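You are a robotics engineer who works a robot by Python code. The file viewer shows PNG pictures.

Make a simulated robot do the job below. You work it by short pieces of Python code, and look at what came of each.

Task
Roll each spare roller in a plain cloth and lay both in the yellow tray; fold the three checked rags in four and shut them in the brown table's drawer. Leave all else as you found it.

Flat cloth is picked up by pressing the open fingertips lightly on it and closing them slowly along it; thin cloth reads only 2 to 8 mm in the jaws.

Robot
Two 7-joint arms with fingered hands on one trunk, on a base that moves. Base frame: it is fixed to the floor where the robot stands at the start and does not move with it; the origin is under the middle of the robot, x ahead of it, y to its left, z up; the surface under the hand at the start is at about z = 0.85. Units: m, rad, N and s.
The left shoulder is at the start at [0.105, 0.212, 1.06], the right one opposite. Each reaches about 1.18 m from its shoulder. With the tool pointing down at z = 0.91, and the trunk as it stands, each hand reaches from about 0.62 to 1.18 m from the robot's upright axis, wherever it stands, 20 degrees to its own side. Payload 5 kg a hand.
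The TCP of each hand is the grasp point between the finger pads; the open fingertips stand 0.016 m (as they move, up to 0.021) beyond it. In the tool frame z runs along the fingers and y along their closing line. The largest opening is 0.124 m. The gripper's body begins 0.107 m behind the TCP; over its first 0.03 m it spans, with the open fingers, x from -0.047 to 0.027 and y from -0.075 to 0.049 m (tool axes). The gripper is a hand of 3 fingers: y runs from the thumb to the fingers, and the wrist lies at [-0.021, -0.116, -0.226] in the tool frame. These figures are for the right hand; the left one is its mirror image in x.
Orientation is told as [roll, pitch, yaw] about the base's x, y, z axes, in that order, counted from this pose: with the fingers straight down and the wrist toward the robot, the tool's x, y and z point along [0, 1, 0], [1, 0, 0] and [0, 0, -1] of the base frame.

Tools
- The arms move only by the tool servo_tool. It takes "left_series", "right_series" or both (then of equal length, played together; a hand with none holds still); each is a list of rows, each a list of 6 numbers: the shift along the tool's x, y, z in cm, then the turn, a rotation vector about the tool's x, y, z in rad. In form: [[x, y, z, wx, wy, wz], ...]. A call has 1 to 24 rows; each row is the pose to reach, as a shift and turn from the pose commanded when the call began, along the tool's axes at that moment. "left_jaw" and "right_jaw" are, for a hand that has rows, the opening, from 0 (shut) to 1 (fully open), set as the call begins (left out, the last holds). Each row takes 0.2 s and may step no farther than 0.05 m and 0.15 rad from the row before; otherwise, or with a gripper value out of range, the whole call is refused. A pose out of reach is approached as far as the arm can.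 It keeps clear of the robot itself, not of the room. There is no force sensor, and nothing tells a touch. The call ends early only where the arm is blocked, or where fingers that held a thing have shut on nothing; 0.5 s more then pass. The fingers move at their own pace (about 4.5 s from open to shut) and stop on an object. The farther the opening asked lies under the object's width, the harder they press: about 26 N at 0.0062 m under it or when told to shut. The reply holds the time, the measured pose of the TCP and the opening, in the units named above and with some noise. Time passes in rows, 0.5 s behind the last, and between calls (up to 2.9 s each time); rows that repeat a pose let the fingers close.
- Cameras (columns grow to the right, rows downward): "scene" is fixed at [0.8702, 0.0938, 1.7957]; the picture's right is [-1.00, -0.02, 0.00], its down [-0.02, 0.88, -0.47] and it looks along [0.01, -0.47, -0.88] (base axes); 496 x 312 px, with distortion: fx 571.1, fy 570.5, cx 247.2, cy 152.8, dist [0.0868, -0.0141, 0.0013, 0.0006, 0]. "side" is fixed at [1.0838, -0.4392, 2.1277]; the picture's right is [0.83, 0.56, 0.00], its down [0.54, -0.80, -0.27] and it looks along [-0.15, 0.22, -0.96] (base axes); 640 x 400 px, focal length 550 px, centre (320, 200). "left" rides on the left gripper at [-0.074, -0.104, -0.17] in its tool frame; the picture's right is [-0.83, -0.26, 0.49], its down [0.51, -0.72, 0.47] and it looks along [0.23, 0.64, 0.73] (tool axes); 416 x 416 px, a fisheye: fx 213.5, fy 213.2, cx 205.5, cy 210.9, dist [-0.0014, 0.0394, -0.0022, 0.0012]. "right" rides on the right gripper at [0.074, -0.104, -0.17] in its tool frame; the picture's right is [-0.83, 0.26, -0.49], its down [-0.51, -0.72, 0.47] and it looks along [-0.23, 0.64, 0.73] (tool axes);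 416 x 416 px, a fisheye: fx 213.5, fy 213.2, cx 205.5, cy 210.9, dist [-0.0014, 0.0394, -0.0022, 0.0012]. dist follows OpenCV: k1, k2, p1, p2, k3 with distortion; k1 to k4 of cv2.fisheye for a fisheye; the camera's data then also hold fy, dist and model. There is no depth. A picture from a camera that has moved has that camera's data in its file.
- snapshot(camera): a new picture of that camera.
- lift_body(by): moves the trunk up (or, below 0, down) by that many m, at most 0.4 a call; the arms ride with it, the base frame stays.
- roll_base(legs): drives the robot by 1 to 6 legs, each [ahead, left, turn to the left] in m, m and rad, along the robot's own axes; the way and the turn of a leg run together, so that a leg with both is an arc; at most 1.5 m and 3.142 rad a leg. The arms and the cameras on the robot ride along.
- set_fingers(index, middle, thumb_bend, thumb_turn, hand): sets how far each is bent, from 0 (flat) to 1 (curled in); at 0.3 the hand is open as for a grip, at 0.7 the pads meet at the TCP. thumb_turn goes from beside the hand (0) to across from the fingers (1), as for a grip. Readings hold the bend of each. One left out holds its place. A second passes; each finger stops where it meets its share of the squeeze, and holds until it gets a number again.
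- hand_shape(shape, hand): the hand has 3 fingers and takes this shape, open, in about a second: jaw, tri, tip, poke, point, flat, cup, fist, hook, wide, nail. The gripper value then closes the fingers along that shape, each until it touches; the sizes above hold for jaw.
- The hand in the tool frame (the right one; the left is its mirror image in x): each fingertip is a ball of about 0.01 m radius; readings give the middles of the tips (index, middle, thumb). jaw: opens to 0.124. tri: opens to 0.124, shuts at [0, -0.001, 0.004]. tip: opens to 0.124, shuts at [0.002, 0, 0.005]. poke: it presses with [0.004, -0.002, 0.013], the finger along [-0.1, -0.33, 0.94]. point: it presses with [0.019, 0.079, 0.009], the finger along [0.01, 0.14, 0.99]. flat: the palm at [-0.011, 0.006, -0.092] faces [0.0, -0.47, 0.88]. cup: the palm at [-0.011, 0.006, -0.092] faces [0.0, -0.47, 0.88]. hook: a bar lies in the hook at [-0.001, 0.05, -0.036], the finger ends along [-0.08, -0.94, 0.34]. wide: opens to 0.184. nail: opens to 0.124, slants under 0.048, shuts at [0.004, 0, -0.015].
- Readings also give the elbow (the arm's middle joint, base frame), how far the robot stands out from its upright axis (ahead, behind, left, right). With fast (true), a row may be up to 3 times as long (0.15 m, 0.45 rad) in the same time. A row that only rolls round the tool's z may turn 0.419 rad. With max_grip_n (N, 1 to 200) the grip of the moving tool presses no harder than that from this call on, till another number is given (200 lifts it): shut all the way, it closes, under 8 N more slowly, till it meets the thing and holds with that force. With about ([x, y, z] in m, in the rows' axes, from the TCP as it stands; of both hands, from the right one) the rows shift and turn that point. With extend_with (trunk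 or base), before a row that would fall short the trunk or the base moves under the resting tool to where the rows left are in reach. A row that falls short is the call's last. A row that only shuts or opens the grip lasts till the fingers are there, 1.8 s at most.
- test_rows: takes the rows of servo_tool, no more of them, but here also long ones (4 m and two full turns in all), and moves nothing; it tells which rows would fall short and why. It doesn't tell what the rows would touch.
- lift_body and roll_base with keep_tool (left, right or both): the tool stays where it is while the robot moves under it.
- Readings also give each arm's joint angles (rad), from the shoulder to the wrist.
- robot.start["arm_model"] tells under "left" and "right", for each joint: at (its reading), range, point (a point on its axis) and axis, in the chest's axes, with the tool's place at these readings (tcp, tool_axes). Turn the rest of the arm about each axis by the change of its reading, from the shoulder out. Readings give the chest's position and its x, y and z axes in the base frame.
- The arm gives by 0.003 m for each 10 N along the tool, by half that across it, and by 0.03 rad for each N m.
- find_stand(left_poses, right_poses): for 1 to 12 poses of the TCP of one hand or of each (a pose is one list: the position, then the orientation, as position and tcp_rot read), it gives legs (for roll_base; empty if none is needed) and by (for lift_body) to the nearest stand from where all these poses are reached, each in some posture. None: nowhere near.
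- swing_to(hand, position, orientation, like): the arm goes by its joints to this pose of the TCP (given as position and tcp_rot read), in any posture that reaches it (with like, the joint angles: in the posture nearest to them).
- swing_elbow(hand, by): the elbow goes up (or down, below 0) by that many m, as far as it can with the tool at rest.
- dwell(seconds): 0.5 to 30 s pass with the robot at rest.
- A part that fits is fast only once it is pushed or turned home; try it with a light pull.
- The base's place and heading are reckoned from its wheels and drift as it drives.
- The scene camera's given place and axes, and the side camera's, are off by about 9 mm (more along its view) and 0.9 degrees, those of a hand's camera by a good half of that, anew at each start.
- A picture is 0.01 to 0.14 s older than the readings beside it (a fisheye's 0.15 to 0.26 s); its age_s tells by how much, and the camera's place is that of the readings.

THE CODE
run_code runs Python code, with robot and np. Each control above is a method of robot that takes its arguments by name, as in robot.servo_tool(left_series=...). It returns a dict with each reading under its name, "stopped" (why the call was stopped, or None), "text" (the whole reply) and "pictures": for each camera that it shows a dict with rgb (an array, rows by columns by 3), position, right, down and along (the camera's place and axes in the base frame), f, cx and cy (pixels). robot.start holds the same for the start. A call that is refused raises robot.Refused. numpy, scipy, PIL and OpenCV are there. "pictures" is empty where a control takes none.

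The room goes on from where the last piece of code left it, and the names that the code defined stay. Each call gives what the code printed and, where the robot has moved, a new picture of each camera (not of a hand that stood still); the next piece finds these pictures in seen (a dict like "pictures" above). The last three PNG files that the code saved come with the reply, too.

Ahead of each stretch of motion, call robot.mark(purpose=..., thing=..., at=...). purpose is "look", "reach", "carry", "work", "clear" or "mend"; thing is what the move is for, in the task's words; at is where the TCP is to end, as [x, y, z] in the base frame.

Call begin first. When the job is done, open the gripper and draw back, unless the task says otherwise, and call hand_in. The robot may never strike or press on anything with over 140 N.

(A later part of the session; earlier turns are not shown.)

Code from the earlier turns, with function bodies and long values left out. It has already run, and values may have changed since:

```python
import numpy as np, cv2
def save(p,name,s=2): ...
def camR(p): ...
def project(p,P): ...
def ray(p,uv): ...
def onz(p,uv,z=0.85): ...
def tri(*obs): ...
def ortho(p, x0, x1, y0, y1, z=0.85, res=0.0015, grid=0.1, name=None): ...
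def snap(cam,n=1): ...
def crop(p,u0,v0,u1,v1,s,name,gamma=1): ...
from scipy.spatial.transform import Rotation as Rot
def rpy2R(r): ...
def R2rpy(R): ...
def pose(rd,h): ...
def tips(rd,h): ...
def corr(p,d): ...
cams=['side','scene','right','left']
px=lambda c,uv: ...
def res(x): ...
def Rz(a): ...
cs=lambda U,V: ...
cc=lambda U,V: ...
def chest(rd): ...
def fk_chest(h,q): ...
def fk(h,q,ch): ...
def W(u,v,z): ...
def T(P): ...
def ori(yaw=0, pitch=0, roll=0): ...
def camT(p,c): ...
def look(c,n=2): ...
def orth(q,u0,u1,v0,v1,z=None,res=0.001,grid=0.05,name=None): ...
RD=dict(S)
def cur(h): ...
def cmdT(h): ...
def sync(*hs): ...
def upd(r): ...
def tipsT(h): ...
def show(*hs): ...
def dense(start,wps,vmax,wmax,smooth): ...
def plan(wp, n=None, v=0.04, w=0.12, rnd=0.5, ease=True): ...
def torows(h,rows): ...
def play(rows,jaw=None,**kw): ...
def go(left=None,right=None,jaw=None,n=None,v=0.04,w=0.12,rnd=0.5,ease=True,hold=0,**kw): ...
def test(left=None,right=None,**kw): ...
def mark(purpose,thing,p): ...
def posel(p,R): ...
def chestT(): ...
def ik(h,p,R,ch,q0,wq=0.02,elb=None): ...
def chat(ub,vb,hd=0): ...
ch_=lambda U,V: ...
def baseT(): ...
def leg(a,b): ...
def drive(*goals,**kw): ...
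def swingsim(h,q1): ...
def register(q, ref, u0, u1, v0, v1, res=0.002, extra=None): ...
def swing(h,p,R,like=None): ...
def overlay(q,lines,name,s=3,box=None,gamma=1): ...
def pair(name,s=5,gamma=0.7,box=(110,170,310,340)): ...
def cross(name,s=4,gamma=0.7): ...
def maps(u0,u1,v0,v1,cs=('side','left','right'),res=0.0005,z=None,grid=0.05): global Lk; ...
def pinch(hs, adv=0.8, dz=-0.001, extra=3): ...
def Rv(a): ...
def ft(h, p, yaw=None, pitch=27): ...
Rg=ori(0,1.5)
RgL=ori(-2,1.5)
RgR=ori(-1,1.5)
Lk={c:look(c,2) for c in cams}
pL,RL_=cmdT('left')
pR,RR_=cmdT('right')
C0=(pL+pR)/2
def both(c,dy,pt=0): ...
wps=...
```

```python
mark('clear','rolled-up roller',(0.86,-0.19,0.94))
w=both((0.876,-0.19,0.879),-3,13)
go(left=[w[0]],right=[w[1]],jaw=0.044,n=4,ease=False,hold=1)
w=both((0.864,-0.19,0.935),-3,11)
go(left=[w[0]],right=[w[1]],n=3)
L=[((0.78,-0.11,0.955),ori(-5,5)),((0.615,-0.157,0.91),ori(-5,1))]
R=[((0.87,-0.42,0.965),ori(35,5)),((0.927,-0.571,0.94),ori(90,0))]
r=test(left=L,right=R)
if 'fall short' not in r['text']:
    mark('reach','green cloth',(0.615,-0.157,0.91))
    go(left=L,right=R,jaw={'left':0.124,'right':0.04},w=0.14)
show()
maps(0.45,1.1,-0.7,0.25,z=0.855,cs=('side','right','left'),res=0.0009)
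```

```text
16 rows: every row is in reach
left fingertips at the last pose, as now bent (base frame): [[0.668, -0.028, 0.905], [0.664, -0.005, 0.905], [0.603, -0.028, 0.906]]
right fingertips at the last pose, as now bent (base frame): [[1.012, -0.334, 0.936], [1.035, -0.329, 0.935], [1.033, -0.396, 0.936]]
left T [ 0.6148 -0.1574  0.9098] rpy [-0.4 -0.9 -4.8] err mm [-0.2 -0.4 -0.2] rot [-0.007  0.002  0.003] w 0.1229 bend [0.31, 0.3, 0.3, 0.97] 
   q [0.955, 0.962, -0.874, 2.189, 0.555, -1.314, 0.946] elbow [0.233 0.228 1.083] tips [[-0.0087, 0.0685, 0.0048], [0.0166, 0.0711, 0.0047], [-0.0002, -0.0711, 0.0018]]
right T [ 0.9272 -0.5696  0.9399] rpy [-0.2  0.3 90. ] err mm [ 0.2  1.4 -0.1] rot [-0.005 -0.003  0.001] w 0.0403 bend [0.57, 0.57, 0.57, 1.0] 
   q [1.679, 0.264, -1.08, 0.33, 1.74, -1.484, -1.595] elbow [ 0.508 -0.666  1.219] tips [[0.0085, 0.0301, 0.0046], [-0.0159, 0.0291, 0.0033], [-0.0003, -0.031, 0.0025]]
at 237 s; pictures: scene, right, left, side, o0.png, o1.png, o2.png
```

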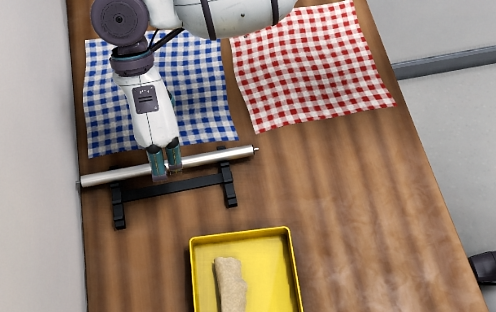

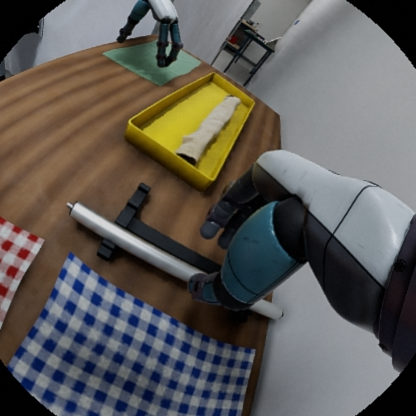

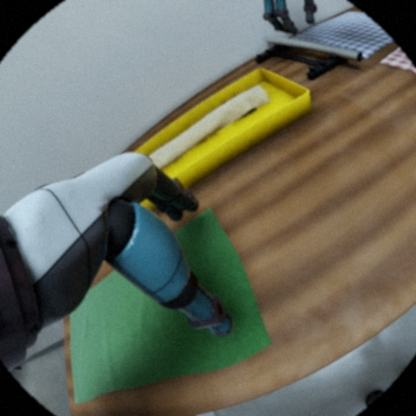

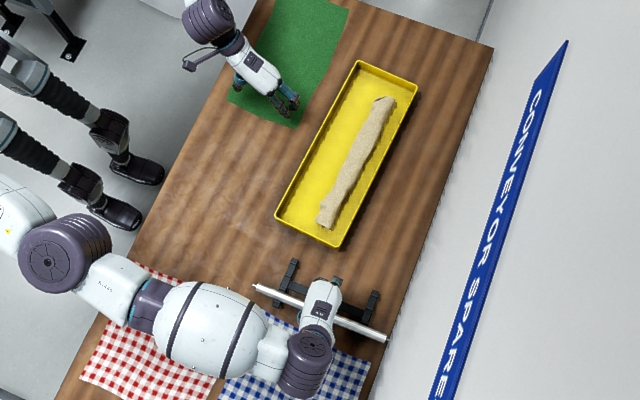

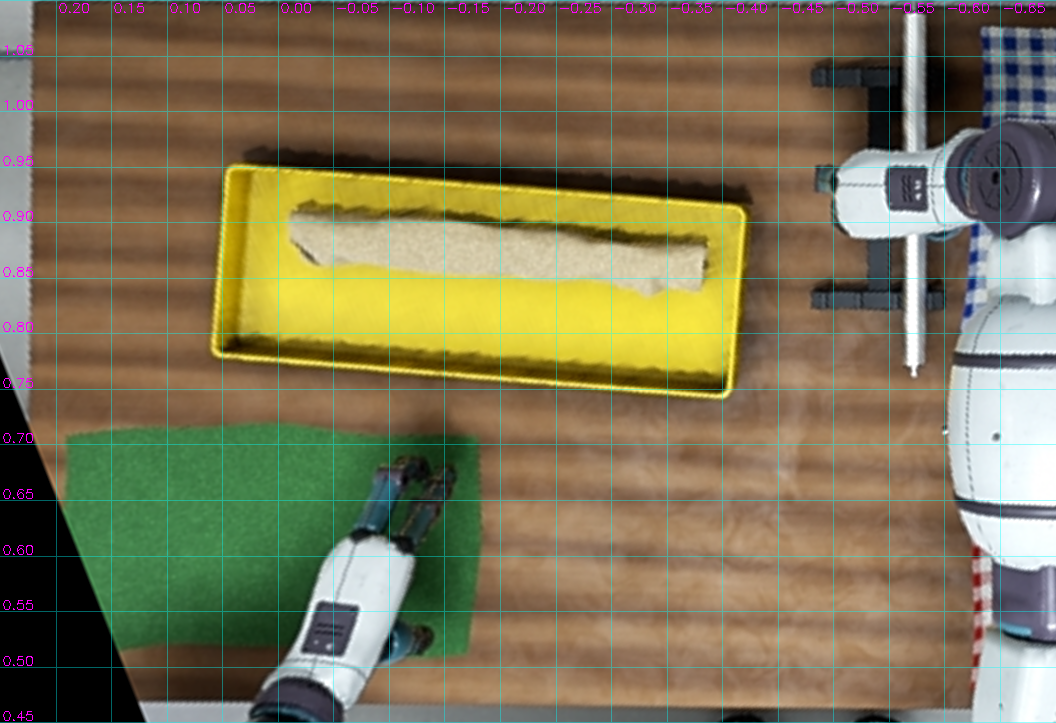

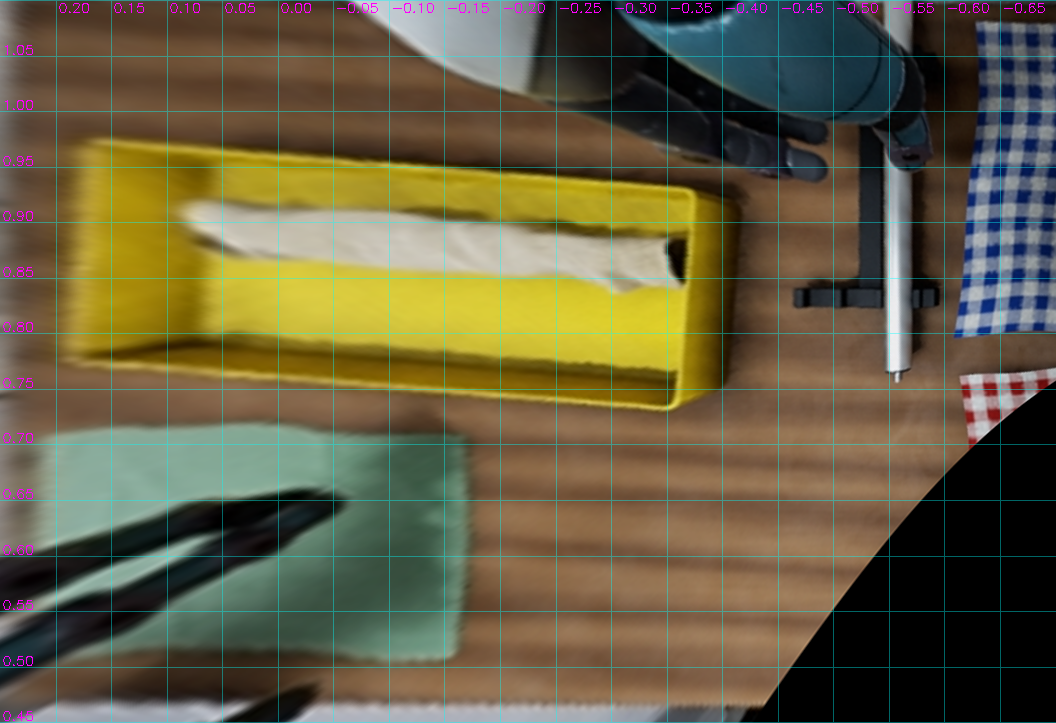

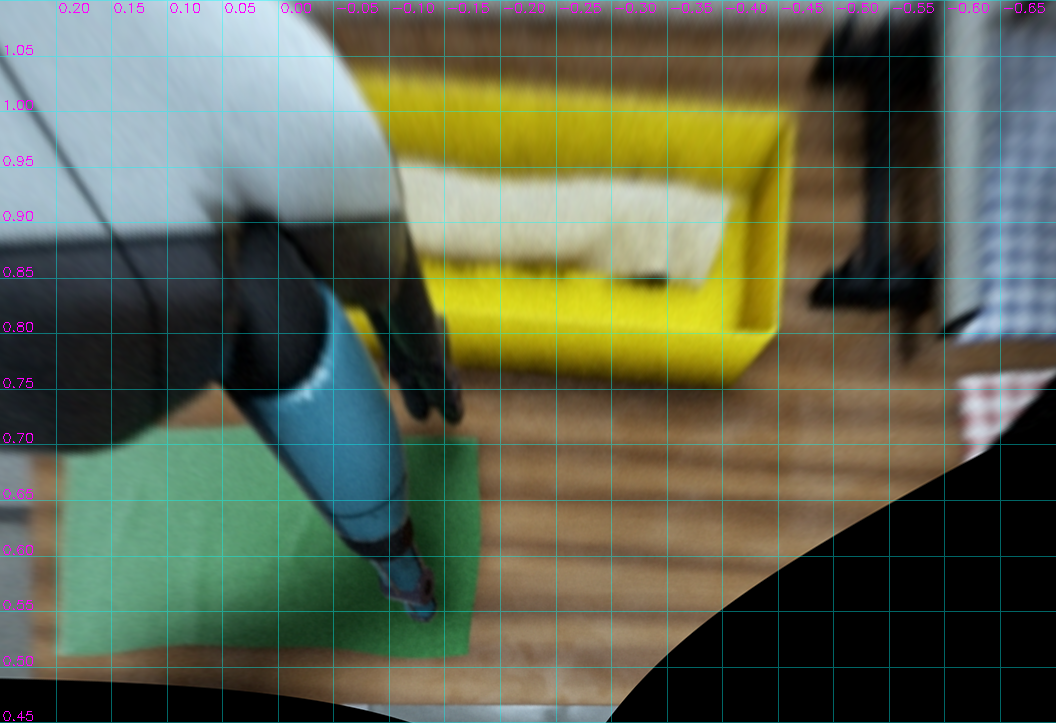

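```python
orth(Lk['right'],0.72,1.12,-0.68,-0.45,z=0.877,res=0.0004,name='o0.png')
for R_,nm in((ori(90),'straight'),(Rv(-6)@ori(90),'lean6'),(Rv(-10)@ori(90),'lean10')):
    print(nm); r=test(right=[((0.927,-0.571,0.8795),R_)])
r=test(left=[((0.612,-0.157,0.8665),ori(-5,1)),((0.578,-0.27,0.8665),ori(-5,1)),((0.578,-0.577,0.8665),ori(-5,1))])
```

```text
straight
4 rows: right hand would fall short: row 2, 3, 4 (row 2: the arm is stretched; short by 0.012 m and 0.0 rad; the last pose is in reach with the trunk moved by -0.05 m; with extend_with the robot looks for a place from which the rows are in reach)
right fingertips at the last pose, as now bent (base frame): [[1.013, -0.336, 0.874], [1.036, -0.332, 0.875], [1.033, -0.394, 0.876]]
lean6
4 rows: every row is in reach
right fingertips at the last pose, as now bent (base frame): [[1.013, -0.336, 0.873], [1.037, -0.332, 0.877], [1.033, -0.394, 0.876]]
lean10
4 rows: every row is in reach
right fingertips at the last pose, as now bent (base frame): [[1.013, -0.336, 0.873], [1.037, -0.332, 0.878], [1.033, -0.394, 0.876]]
14 rows: every row is in reach
left fingertips at the last pose, as now bent (base frame): [[0.756, -0.444, 0.863], [0.755, -0.418, 0.863], [0.615, -0.452, 0.864]]
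at 237 s; pictures: scene, side, o0.png
```

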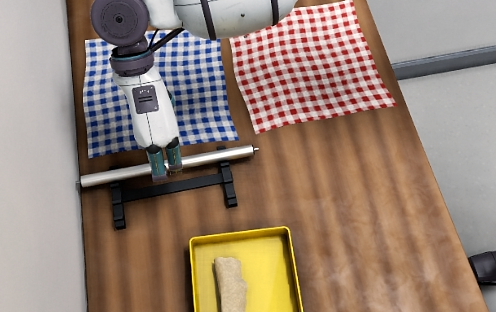

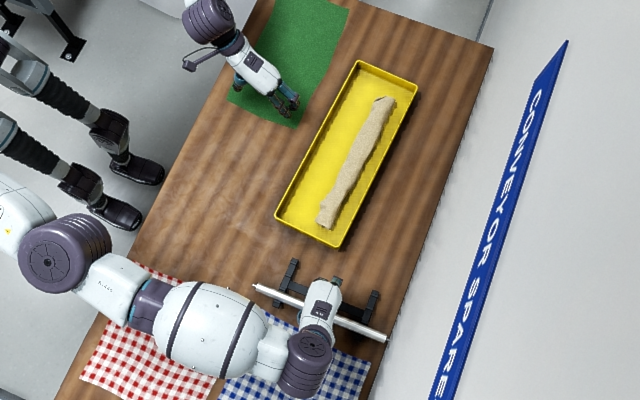

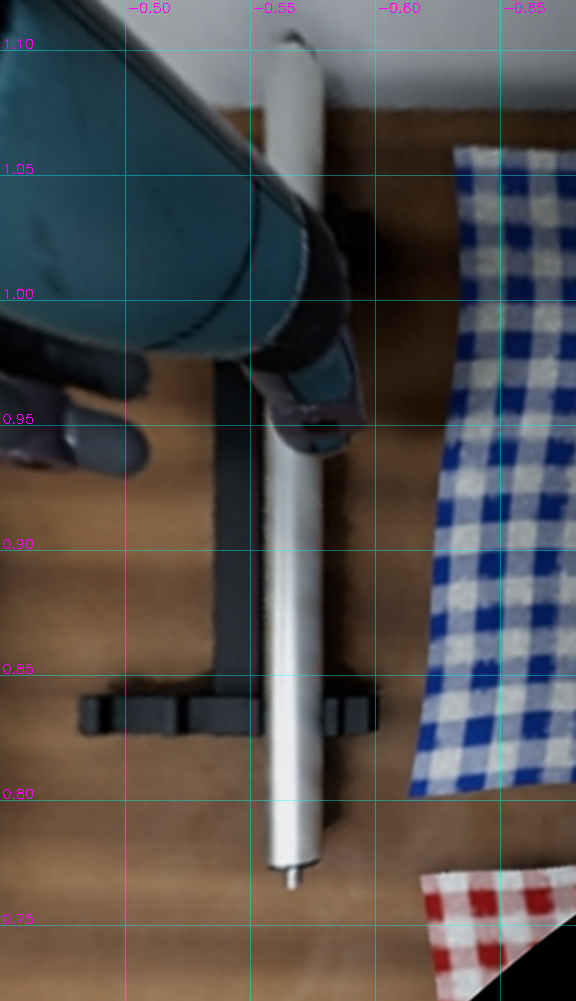

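```python
Rr=Rv(-7)@ori(90); Rl=ori(-5,1)
mark('reach','second roller and green cloth',(0.927,-0.569,0.8795))
go(left=[((0.612,-0.157,0.8665),Rl)],right=[((0.927,-0.569,0.8795),Rr)],n=5)
show()
mark('carry','green cloth',(0.58,-0.27,0.8665))
go(left=[((0.592,-0.225,0.8665),Rl)],right=[((0.927,-0.569,0.8795),Rr)],jaw={'right':0.0},n=7,ease=False)
go(left=[((0.58,-0.28,0.8665),Rl)],right=[((0.921,-0.569,0.912),Rr)],n=4,ease=False)
show()
maps(0.45,1.1,-0.7,0.25,z=0.855,cs=('side','left'),res=0.0009)
```

```text
left T [ 0.6119 -0.1573  0.8681] rpy [-0.2 -1.4 -4.7] err mm [-0.1 -0.3  1.6] rot [-0.005 -0.006  0.004] w 0.1229 bend [0.31, 0.3, 0.3, 0.97] 
   q [0.892, 0.951, -0.894, 2.155, 0.473, -1.251, 0.96] elbow [0.221 0.223 1.067] tips [[-0.0087, 0.0685, 0.0048], [0.016, 0.0712, 0.0045], [-0.0002, -0.0711, 0.0018]]
right T [ 0.9273 -0.5678  0.8793] rpy [-7.1  0.  89.9] err mm [ 0.3  1.2 -0.2] rot [-0.    -0.002 -0.001] w 0.0403 bend [0.57, 0.57, 0.57, 1.0] 
   q [1.56, 0.363, -1.094, 0.553, 1.756, -1.302, -1.597] elbow [ 0.483 -0.712  1.169] tips [[0.0085, 0.0301, 0.0046], [-0.0159, 0.0291, 0.0033], [-0.0003, -0.031, 0.0025]]
left T [ 0.5805 -0.2806  0.8681] rpy [-0.2 -1.5 -4.6] err mm [ 0.5 -0.6  1.6] rot [-0.005 -0.008  0.006] w 0.1168 bend [0.31, 0.3, 0.34, 0.98] 
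   q [0.929, 0.719, -1.002, 2.204, 0.311, -1.484, 1.058] elbow [0.272 0.143 1.006] tips [[-0.0087, 0.0685, 0.0048], [0.0145, 0.0718, 0.0054], [0.001, -0.0717, 0.0022]]
right T [ 0.9211 -0.568   0.9115] rpy [-7.   0.  89.9] err mm [ 0.1  1.  -0.5] rot [ 0.     0.    -0.001] w 0.0113 bend [0.7, 0.68, 0.62, 1.0] 
   q [1.566, 0.417, -1.087, 0.675, 1.745, -1.319, -1.513] elbow [ 0.477 -0.737  1.174] tips [[0.01, 0.0083, 0.0049], [-0.015, 0.0131, 0.0046], [-0.0008, -0.0223, 0.0027]]
at 242 s; pictures: scene, right, left, side, o0.png, o1.png
```

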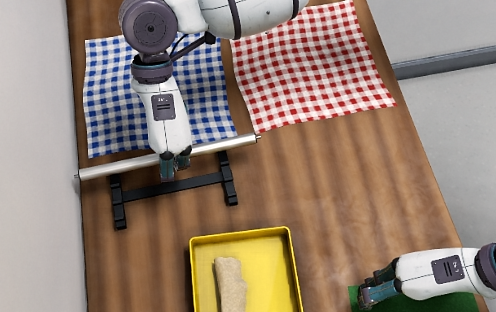

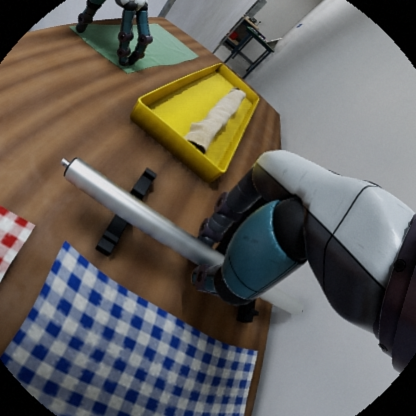

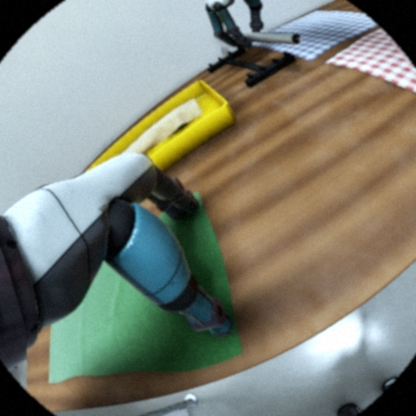

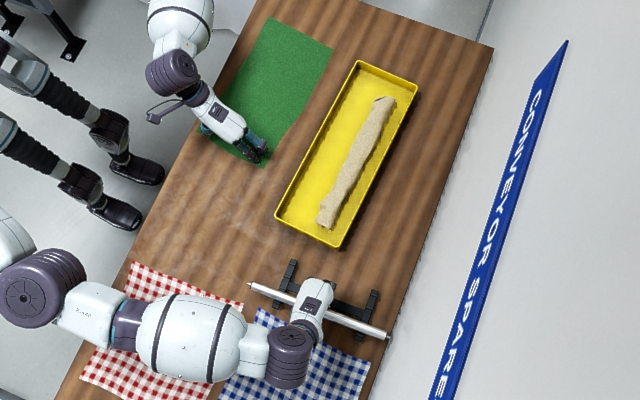

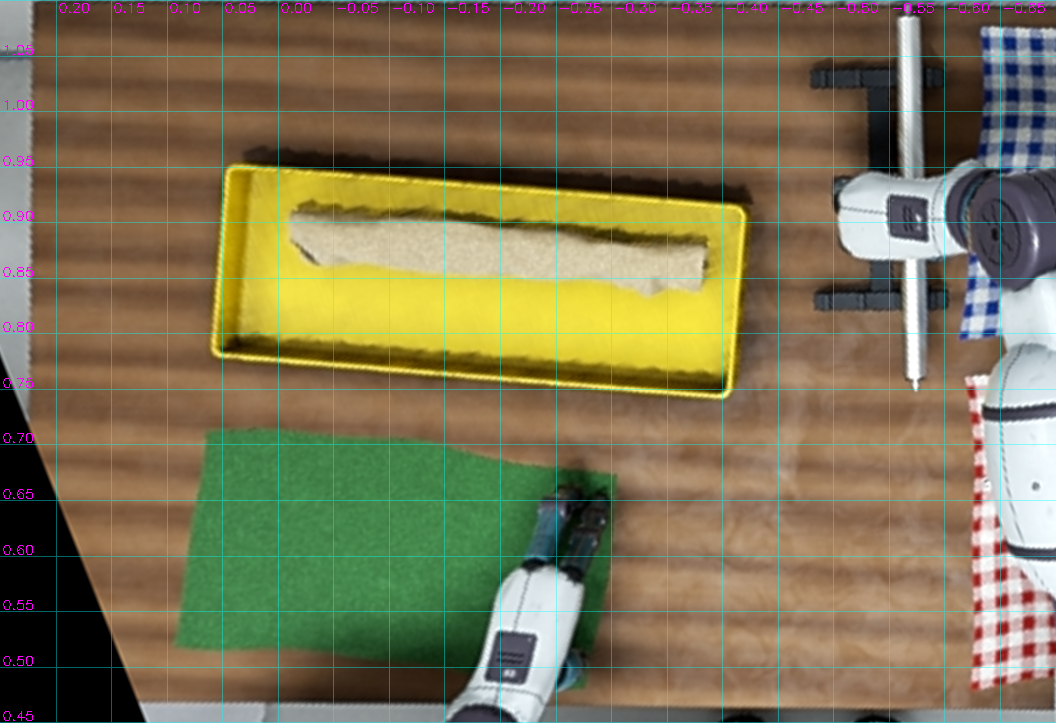

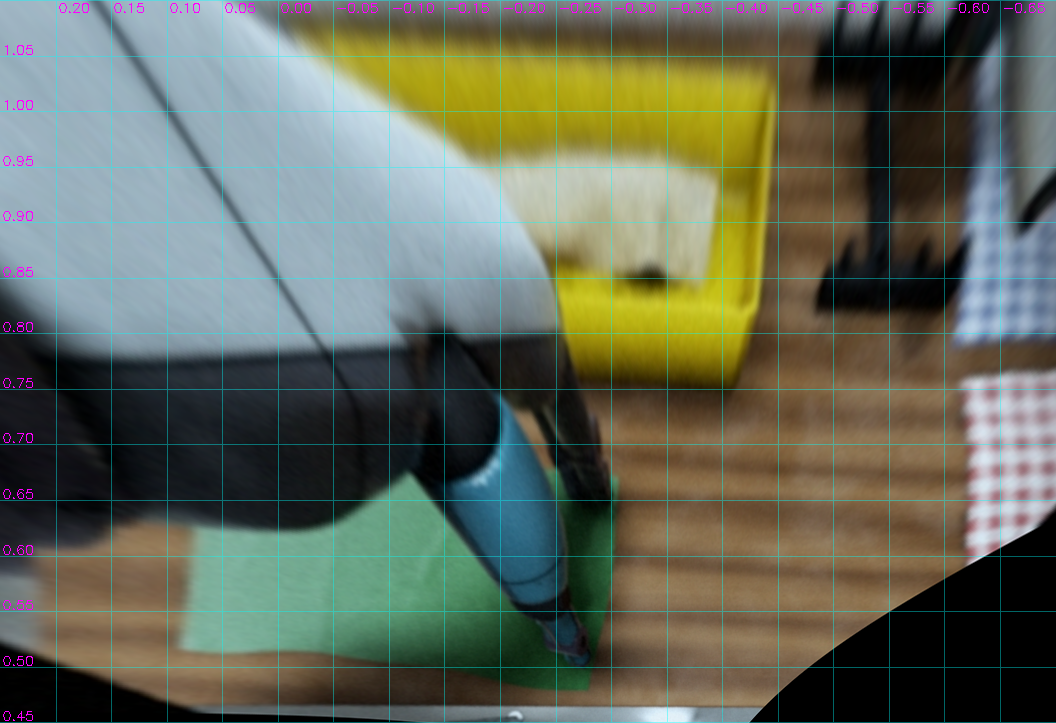

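```python
def yawR(a): return Rz(np.radians(a-90))@Rr
L=[((0.579,-0.30,0.866),ori(-5,2.3)),((0.576,-0.44,0.866),ori(0,2.3)),((0.576,-0.572,0.866),ori(2,2.3))]
R=[((0.915,-0.57,0.925),yawR(90)),((0.88,-0.585,0.945),yawR(68)),((0.85,-0.60,0.95),yawR(45))]
r=test(left=L,right=R,v=0.03)
if 'fall short' not in r['text']:
    mark('carry','green cloth',(0.576,-0.572,0.866))
    go(left=L,right=R,v=0.03)
show()
maps(0.45,0.9,-0.75,-0.1,z=0.855,cs=('side','scene','left'),res=0.0006)
```

```text
12 rows: every row is in reach
left fingertips at the last pose, as now bent (base frame): [[0.753, -0.431, 0.864], [0.75, -0.406, 0.864], [0.613, -0.456, 0.862]]
right fingertips at the last pose, as now bent (base frame): [[0.954, -0.395, 0.944], [0.977, -0.406, 0.947], [0.945, -0.427, 0.947]]
left T [ 0.5763 -0.5725  0.8685] rpy [-0.2 -1.7  1.9] err mm [ 0.3 -0.5  2.5] rot [-0.004  0.01  -0.003] w 0.113 bend [0.31, 0.3, 0.38, 0.97] 
   q [1.031, 0.079, -1.196, 1.84, 0.037, -1.785, 1.229] elbow [ 0.36  -0.144  0.95 ] tips [[-0.0087, 0.0685, 0.0048], [0.0145, 0.0718, 0.0054], [-0.0021, -0.068, 0.0026]]
right T [ 0.8505 -0.5987  0.9496] rpy [-7.1  0.  44.9] err mm [ 0.5  1.3 -0.4] rot [-0.001 -0.001 -0.001] w 0.0022 bend [0.72, 0.72, 0.66, 1.0] 
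   q [1.478, 0.799, -1.18, 1.449, 1.292, -0.946, -0.244] elbow [ 0.378 -0.893  1.174] tips [[0.0112, 0.0002, 0.0031], [-0.0148, 0.0028, 0.0017], [-0.0013, -0.0107, 0.0011]]
at 246 s; pictures: scene, right, left, side, o0.png, o1.png, o2.png
```

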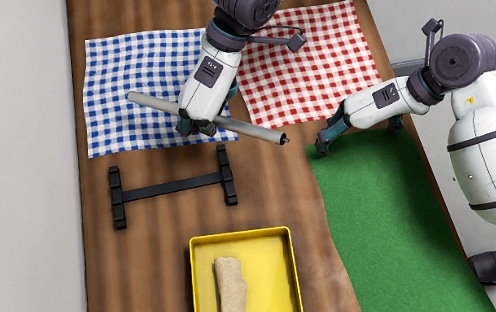

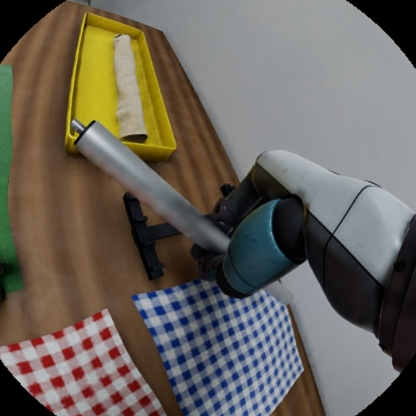

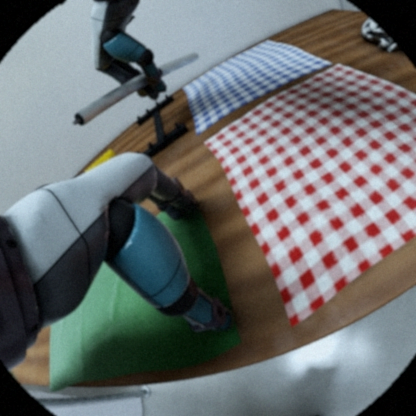

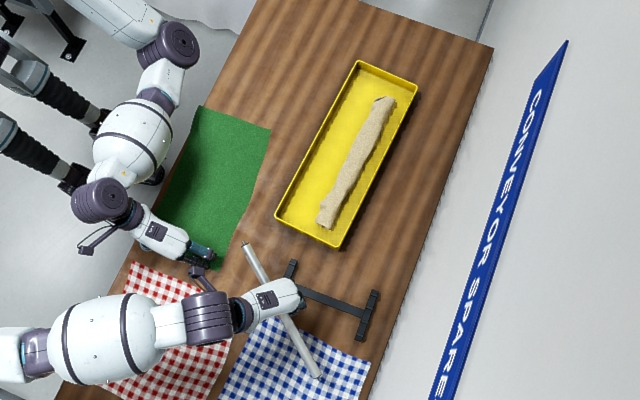

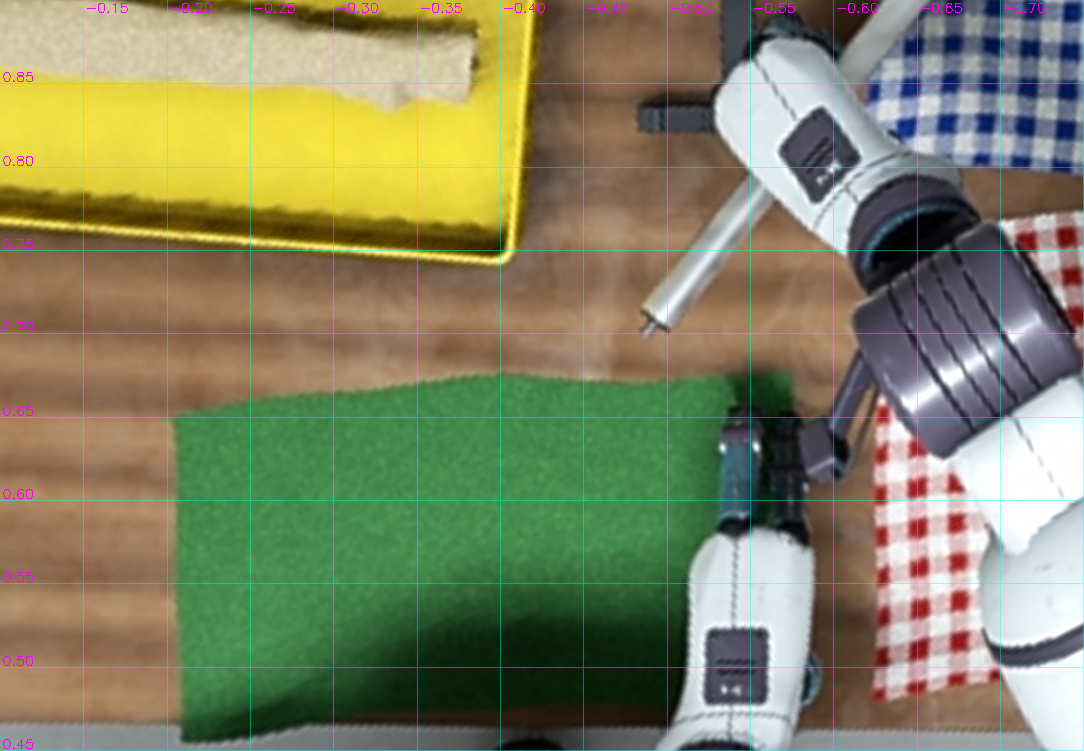

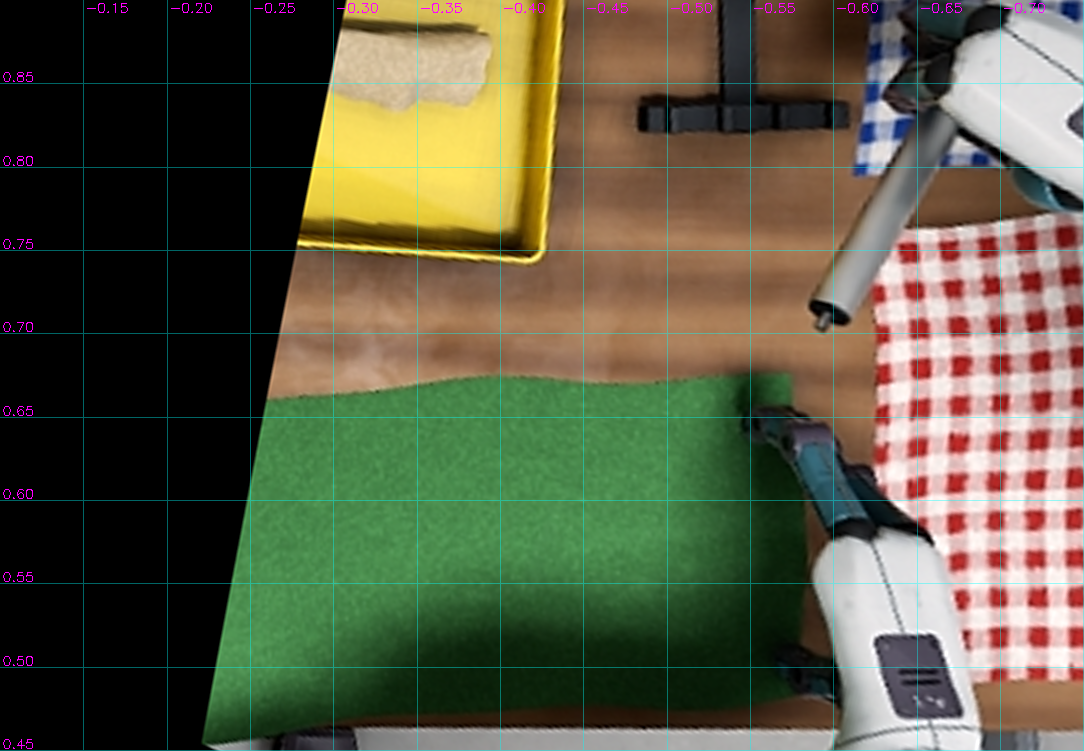

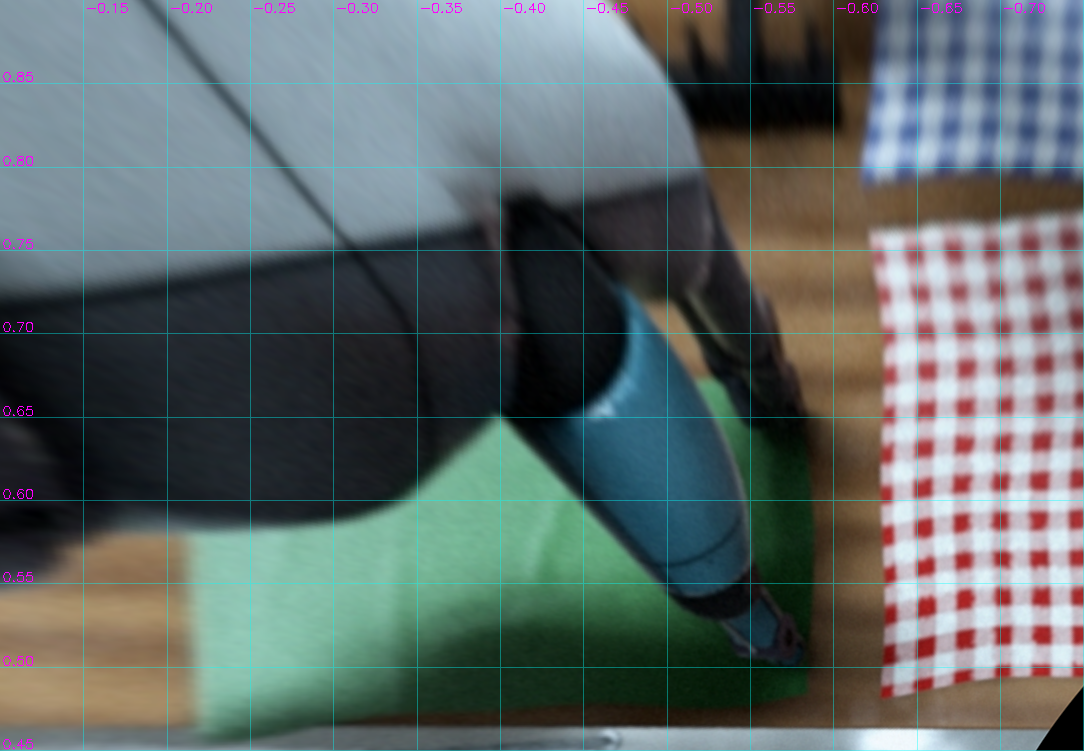

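```python
Lk={c:look(c,3) for c in cams}
crop(Lk['scene'],110,70,310,170,6,'a.png'); crop(Lk['side'],220,225,340,395,6,'b.png'); crop(Lk['left'],60,30,220,140,6,'c.png')
```

```text
at 248 s; pictures: a.png, b.png, c.png
```

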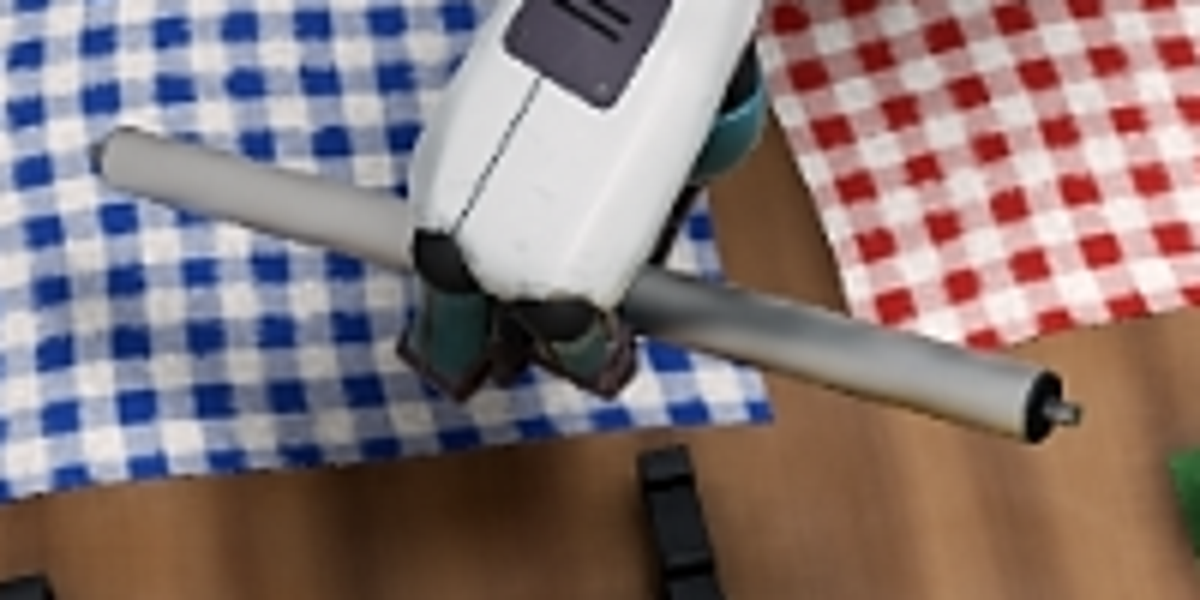

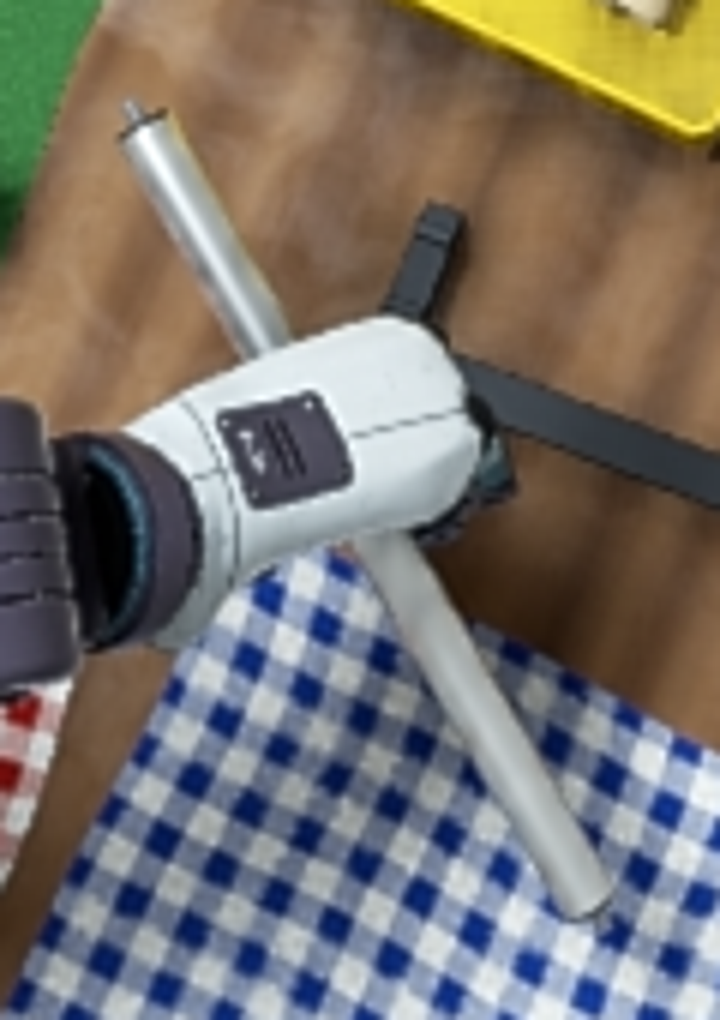

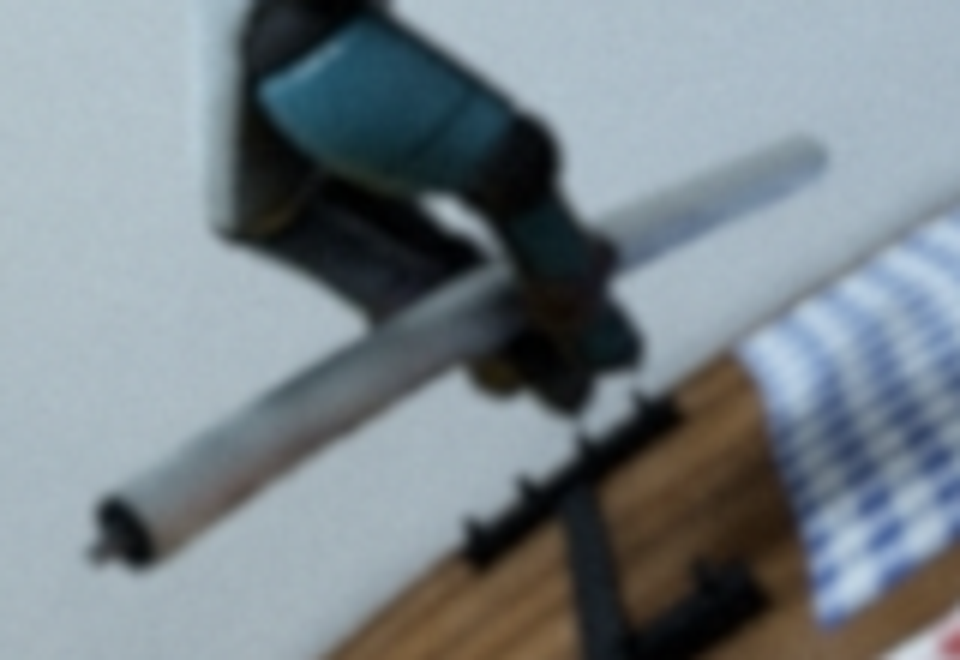

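```python
def px(x0,y0,s,x,y): return (x0+(x+0.5)/s-0.5,y0+(y+0.5)/s-0.5)
A,ra=tri((Lk['scene'],px(110,70,6,1078,414)),(Lk['side'],px(220,225,6,130,102)),(Lk['left'],px(60,30,6,92,556)))
B,rb=tri((Lk['scene'],px(110,70,6,92,154)),(Lk['side'],px(220,225,6,602,925)),(Lk['left'],px(60,30,6,830,150)))
print(A,ra,B,rb,np.linalg.norm(A-B))
p,R=cur('right'); print('tool',R.T@(A-p),R.T@(B-p),R.T@((A+B)/2-p)); d=(A-B)/np.linalg.norm(A-B); print(d,np.degrees(np.arctan2(-d[0],d[1])),np.degrees(np.arcsin(d[2])))
```

```text
[ 0.7305 -0.5119  1.0111] [0.0025, 0.0018, 0.0033] [ 0.9841 -0.7068  0.9271] [0.0019, 0.0035, 0.0044] 0.33066995946061645
tool [ 0.1375 -0.0237 -0.0791] [-0.1668  0.0183  0.0434] [-0.0147 -0.0027 -0.0178]
[-0.7671  0.5892  0.2538] 52.47007013806523 14.70005613882494
at 248 s; pictures: none, as the robot has not moved
```

```python
p,R=cur('right'); At=R.T@(A-p); Bt=R.T@(B-p); dt=(At-Bt)/np.linalg.norm(At-Bt); ct=(At+Bt)/2
def rollpose(c,yaw,tilt=0):
    d=Rz(np.radians(yaw))@np.array([0,np.cos(np.radians(tilt)),np.sin(np.radians(tilt))])
    Rm,_=Rot.align_vectors([d,[0,0,-1]],[dt,[0,0,1]],weights=[1000,1]); Rm=Rm.as_matrix()
    return (np.array(c)-Rm@ct,Rm)
fin=rollpose((0.546,-0.394,0.893),3,2); print(fin[0],np.degrees(R2rpy(fin[1])))
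print('tips z',[ (fin[0]+fin[1]@np.array(t)).round(4) for t in RD['right_fingertips']])
L=[((0.575,-0.565,0.90),ori(0,1)),((0.56,-0.36,0.93),ori(-30,1)),((0.535,-0.17,0.94),ori(-62,1)),((0.53,-0.125,0.935),ori(-72,1))]
R=[cmdT('right'),rollpose((0.80,-0.58,0.965),36,8),rollpose((0.66,-0.48,0.95),15,3),rollpose((0.548,-0.396,0.915),3,2)]
r=test(left=L,right=R+[],v=0.035)
if 'fall short' not in r['text']:
    mark('carry','second roller',R[-1][0])
    go(left=L,right=R,v=0.035,jaw={'left':0.06})
show()
maps(0.42,0.8,-0.7,-0.1,z=0.855,cs=('side','scene','left'),res=0.0006)
```

```text
[ 0.5503 -0.3865  0.8714] [-19.5511  -2.6403  -4.391 ]
tips z [array([ 0.5515, -0.377 ,  0.8648]), array([ 0.5518, -0.4011,  0.8749]), array([ 0.5395, -0.3872,  0.8703])]
18 rows: every row is in reach
left fingertips at the last pose, as now bent (base frame): [[0.573, -0.075, 0.931], [0.595, -0.066, 0.931], [0.511, 0.047, 0.93]]
right fingertips at the last pose, as now bent (base frame): [[0.622, -0.255, 0.886], [0.625, -0.277, 0.895], [0.611, -0.266, 0.891]]
left T [ 0.5311 -0.1252  0.9346] rpy [ -0.1  -1.1 -72. ] err mm [ 1.1 -0.2 -0.4] rot [-0.002  0.001 -0.   ] w 0.0594 bend [0.51, 0.51, 0.51, 1.0] 
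   q [1.002, 1.211, -0.876, 2.119, 1.569, -0.977, -0.56] elbow [0.182 0.289 1.173] tips [[-0.0068, 0.0387, 0.0061], [0.0139, 0.0396, 0.0055], [-0.0003, -0.0402, 0.0037]]
right T [ 0.5537 -0.3868  0.8925] rpy [-19.7  -2.8  -4.4] err mm [ 1.4  1.6 -0.9] rot [-0.003 -0.003 -0.   ] w 0.0 bend [0.71, 0.71, 0.67, 1.0] 
   q [1.319, 0.482, -1.464, 2.147, 0.298, -2.011, 1.354] elbow [ 0.414 -0.763  1.069] tips [[0.0096, 0.0003, 0.0044], [-0.0163, 0.0031, 0.0044], [-0.0007, -0.0118, 0.0019]]
at 255 s; pictures: scene, right, left, side, o0.png, o1.png, o2.png
```

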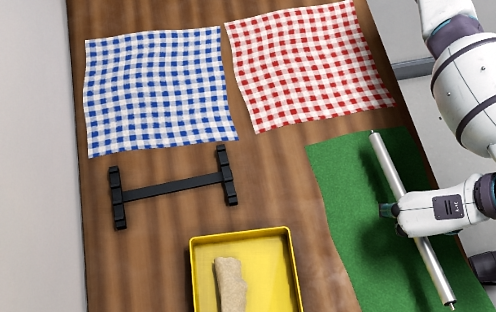

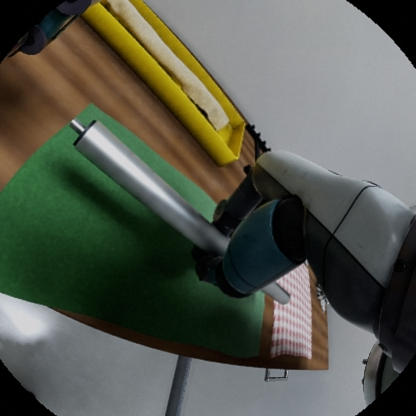

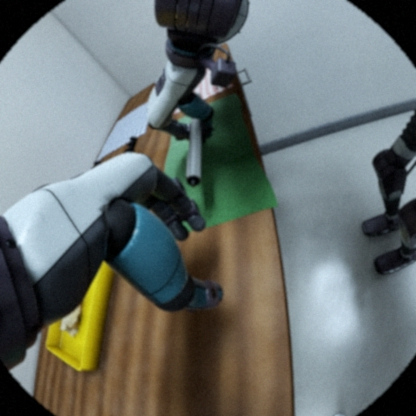

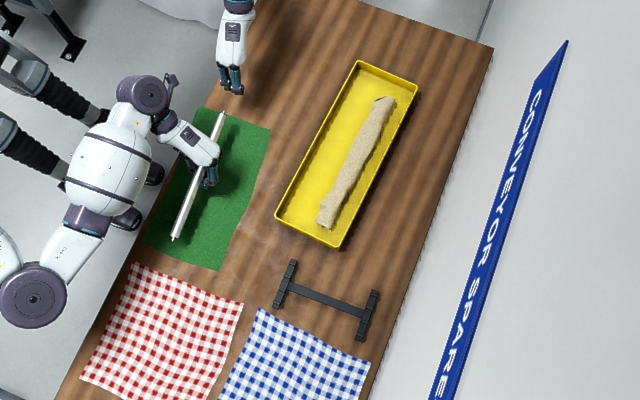

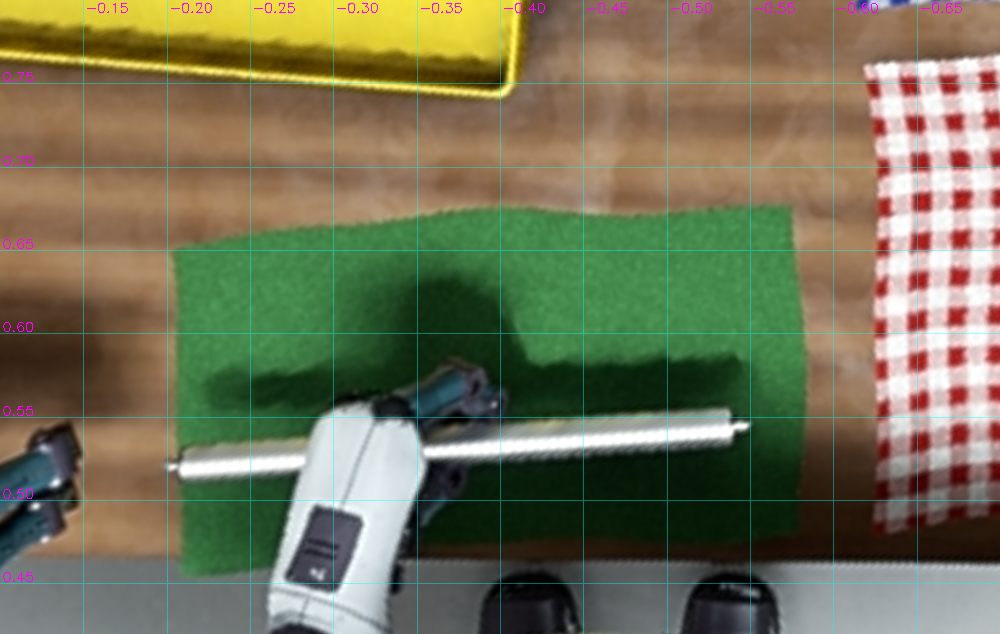

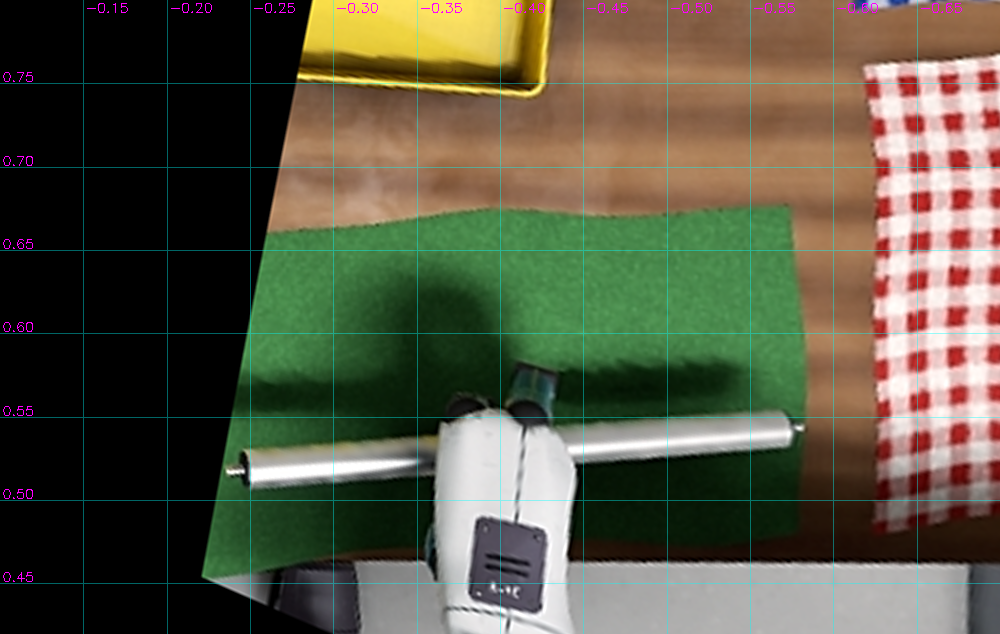

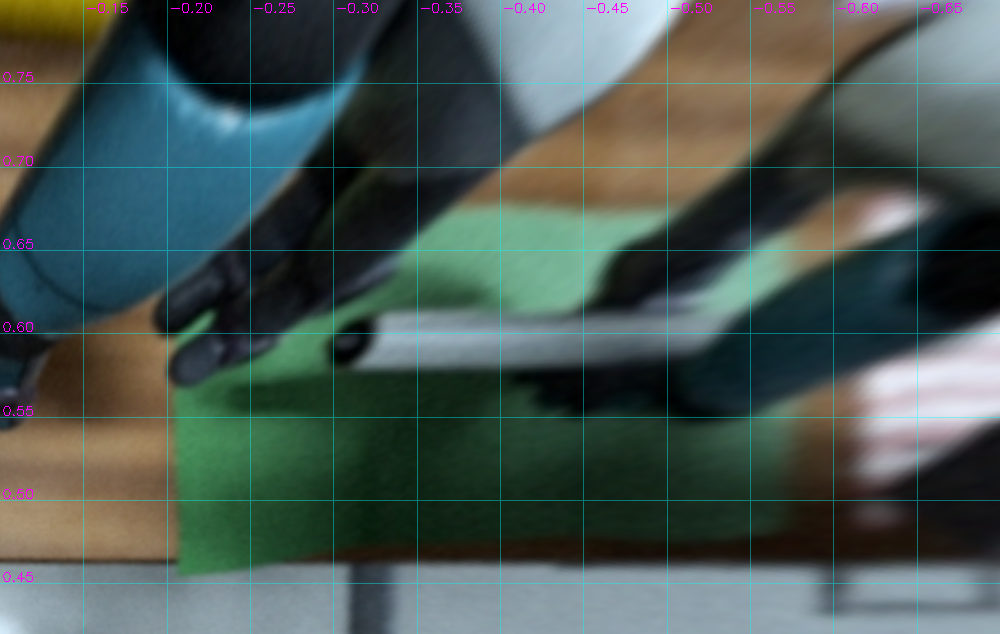

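```python
def tri2(*obs,z=0.855):
    A_=np.zeros((3,3));b=np.zeros(3)
    for c,uv in obs:
        o=np.array(Lk[c]['position']); d=np.array([uv[0],uv[1],z])-o; d/=np.linalg.norm(d); M=np.eye(3)-np.outer(d,d); A_+=M;b+=M@o
    return np.linalg.solve(A_,b)
A=tri2(('side',(0.520,-0.199)),('scene',(0.518,-0.235))); B=tri2(('side',(0.544,-0.550)),('scene',(0.543,-0.583)))
print(A,B,(A+B)/2,np.linalg.norm(A-B))
```

```text
[ 0.5444 -0.224   0.925 ] [ 0.562  -0.5544  0.9093] [ 0.5532 -0.3892  0.9172] 0.33125539944454413
at 255 s; pictures: none, as the robot has not moved
```

```python
p,R=cmdT('right'); p1=p+np.array([-0.003,-0.004,0]); p1[2]=0.8732
mark('carry','second roller',p1)
go(right=[(p1,R)],n=3)
go(right=[(p1+np.array([0,0,0.0005]),R)],n=6,jaw=0.036)
show('right')
maps(0.42,0.8,-0.7,-0.1,z=0.862,cs=('side','scene','left'),res=0.0006)
```

```text
right T [ 0.5499 -0.3908  0.8728] rpy [-19.7  -2.7  -4.4] err mm [ 0.6  1.6 -0.9] rot [-0.003 -0.001 -0.   ] w 0.0371 bend [0.58, 0.58, 0.58, 1.0] 
   q [1.293, 0.492, -1.48, 2.135, 0.271, -1.983, 1.36] elbow [ 0.406 -0.767  1.06 ] tips [[0.0084, 0.0268, 0.0053], [-0.0156, 0.0282, 0.0052], [-0.0003, -0.029, 0.0041]]
at 258 s; pictures: scene, right, side, o0.png, o1.png, o2.png
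```

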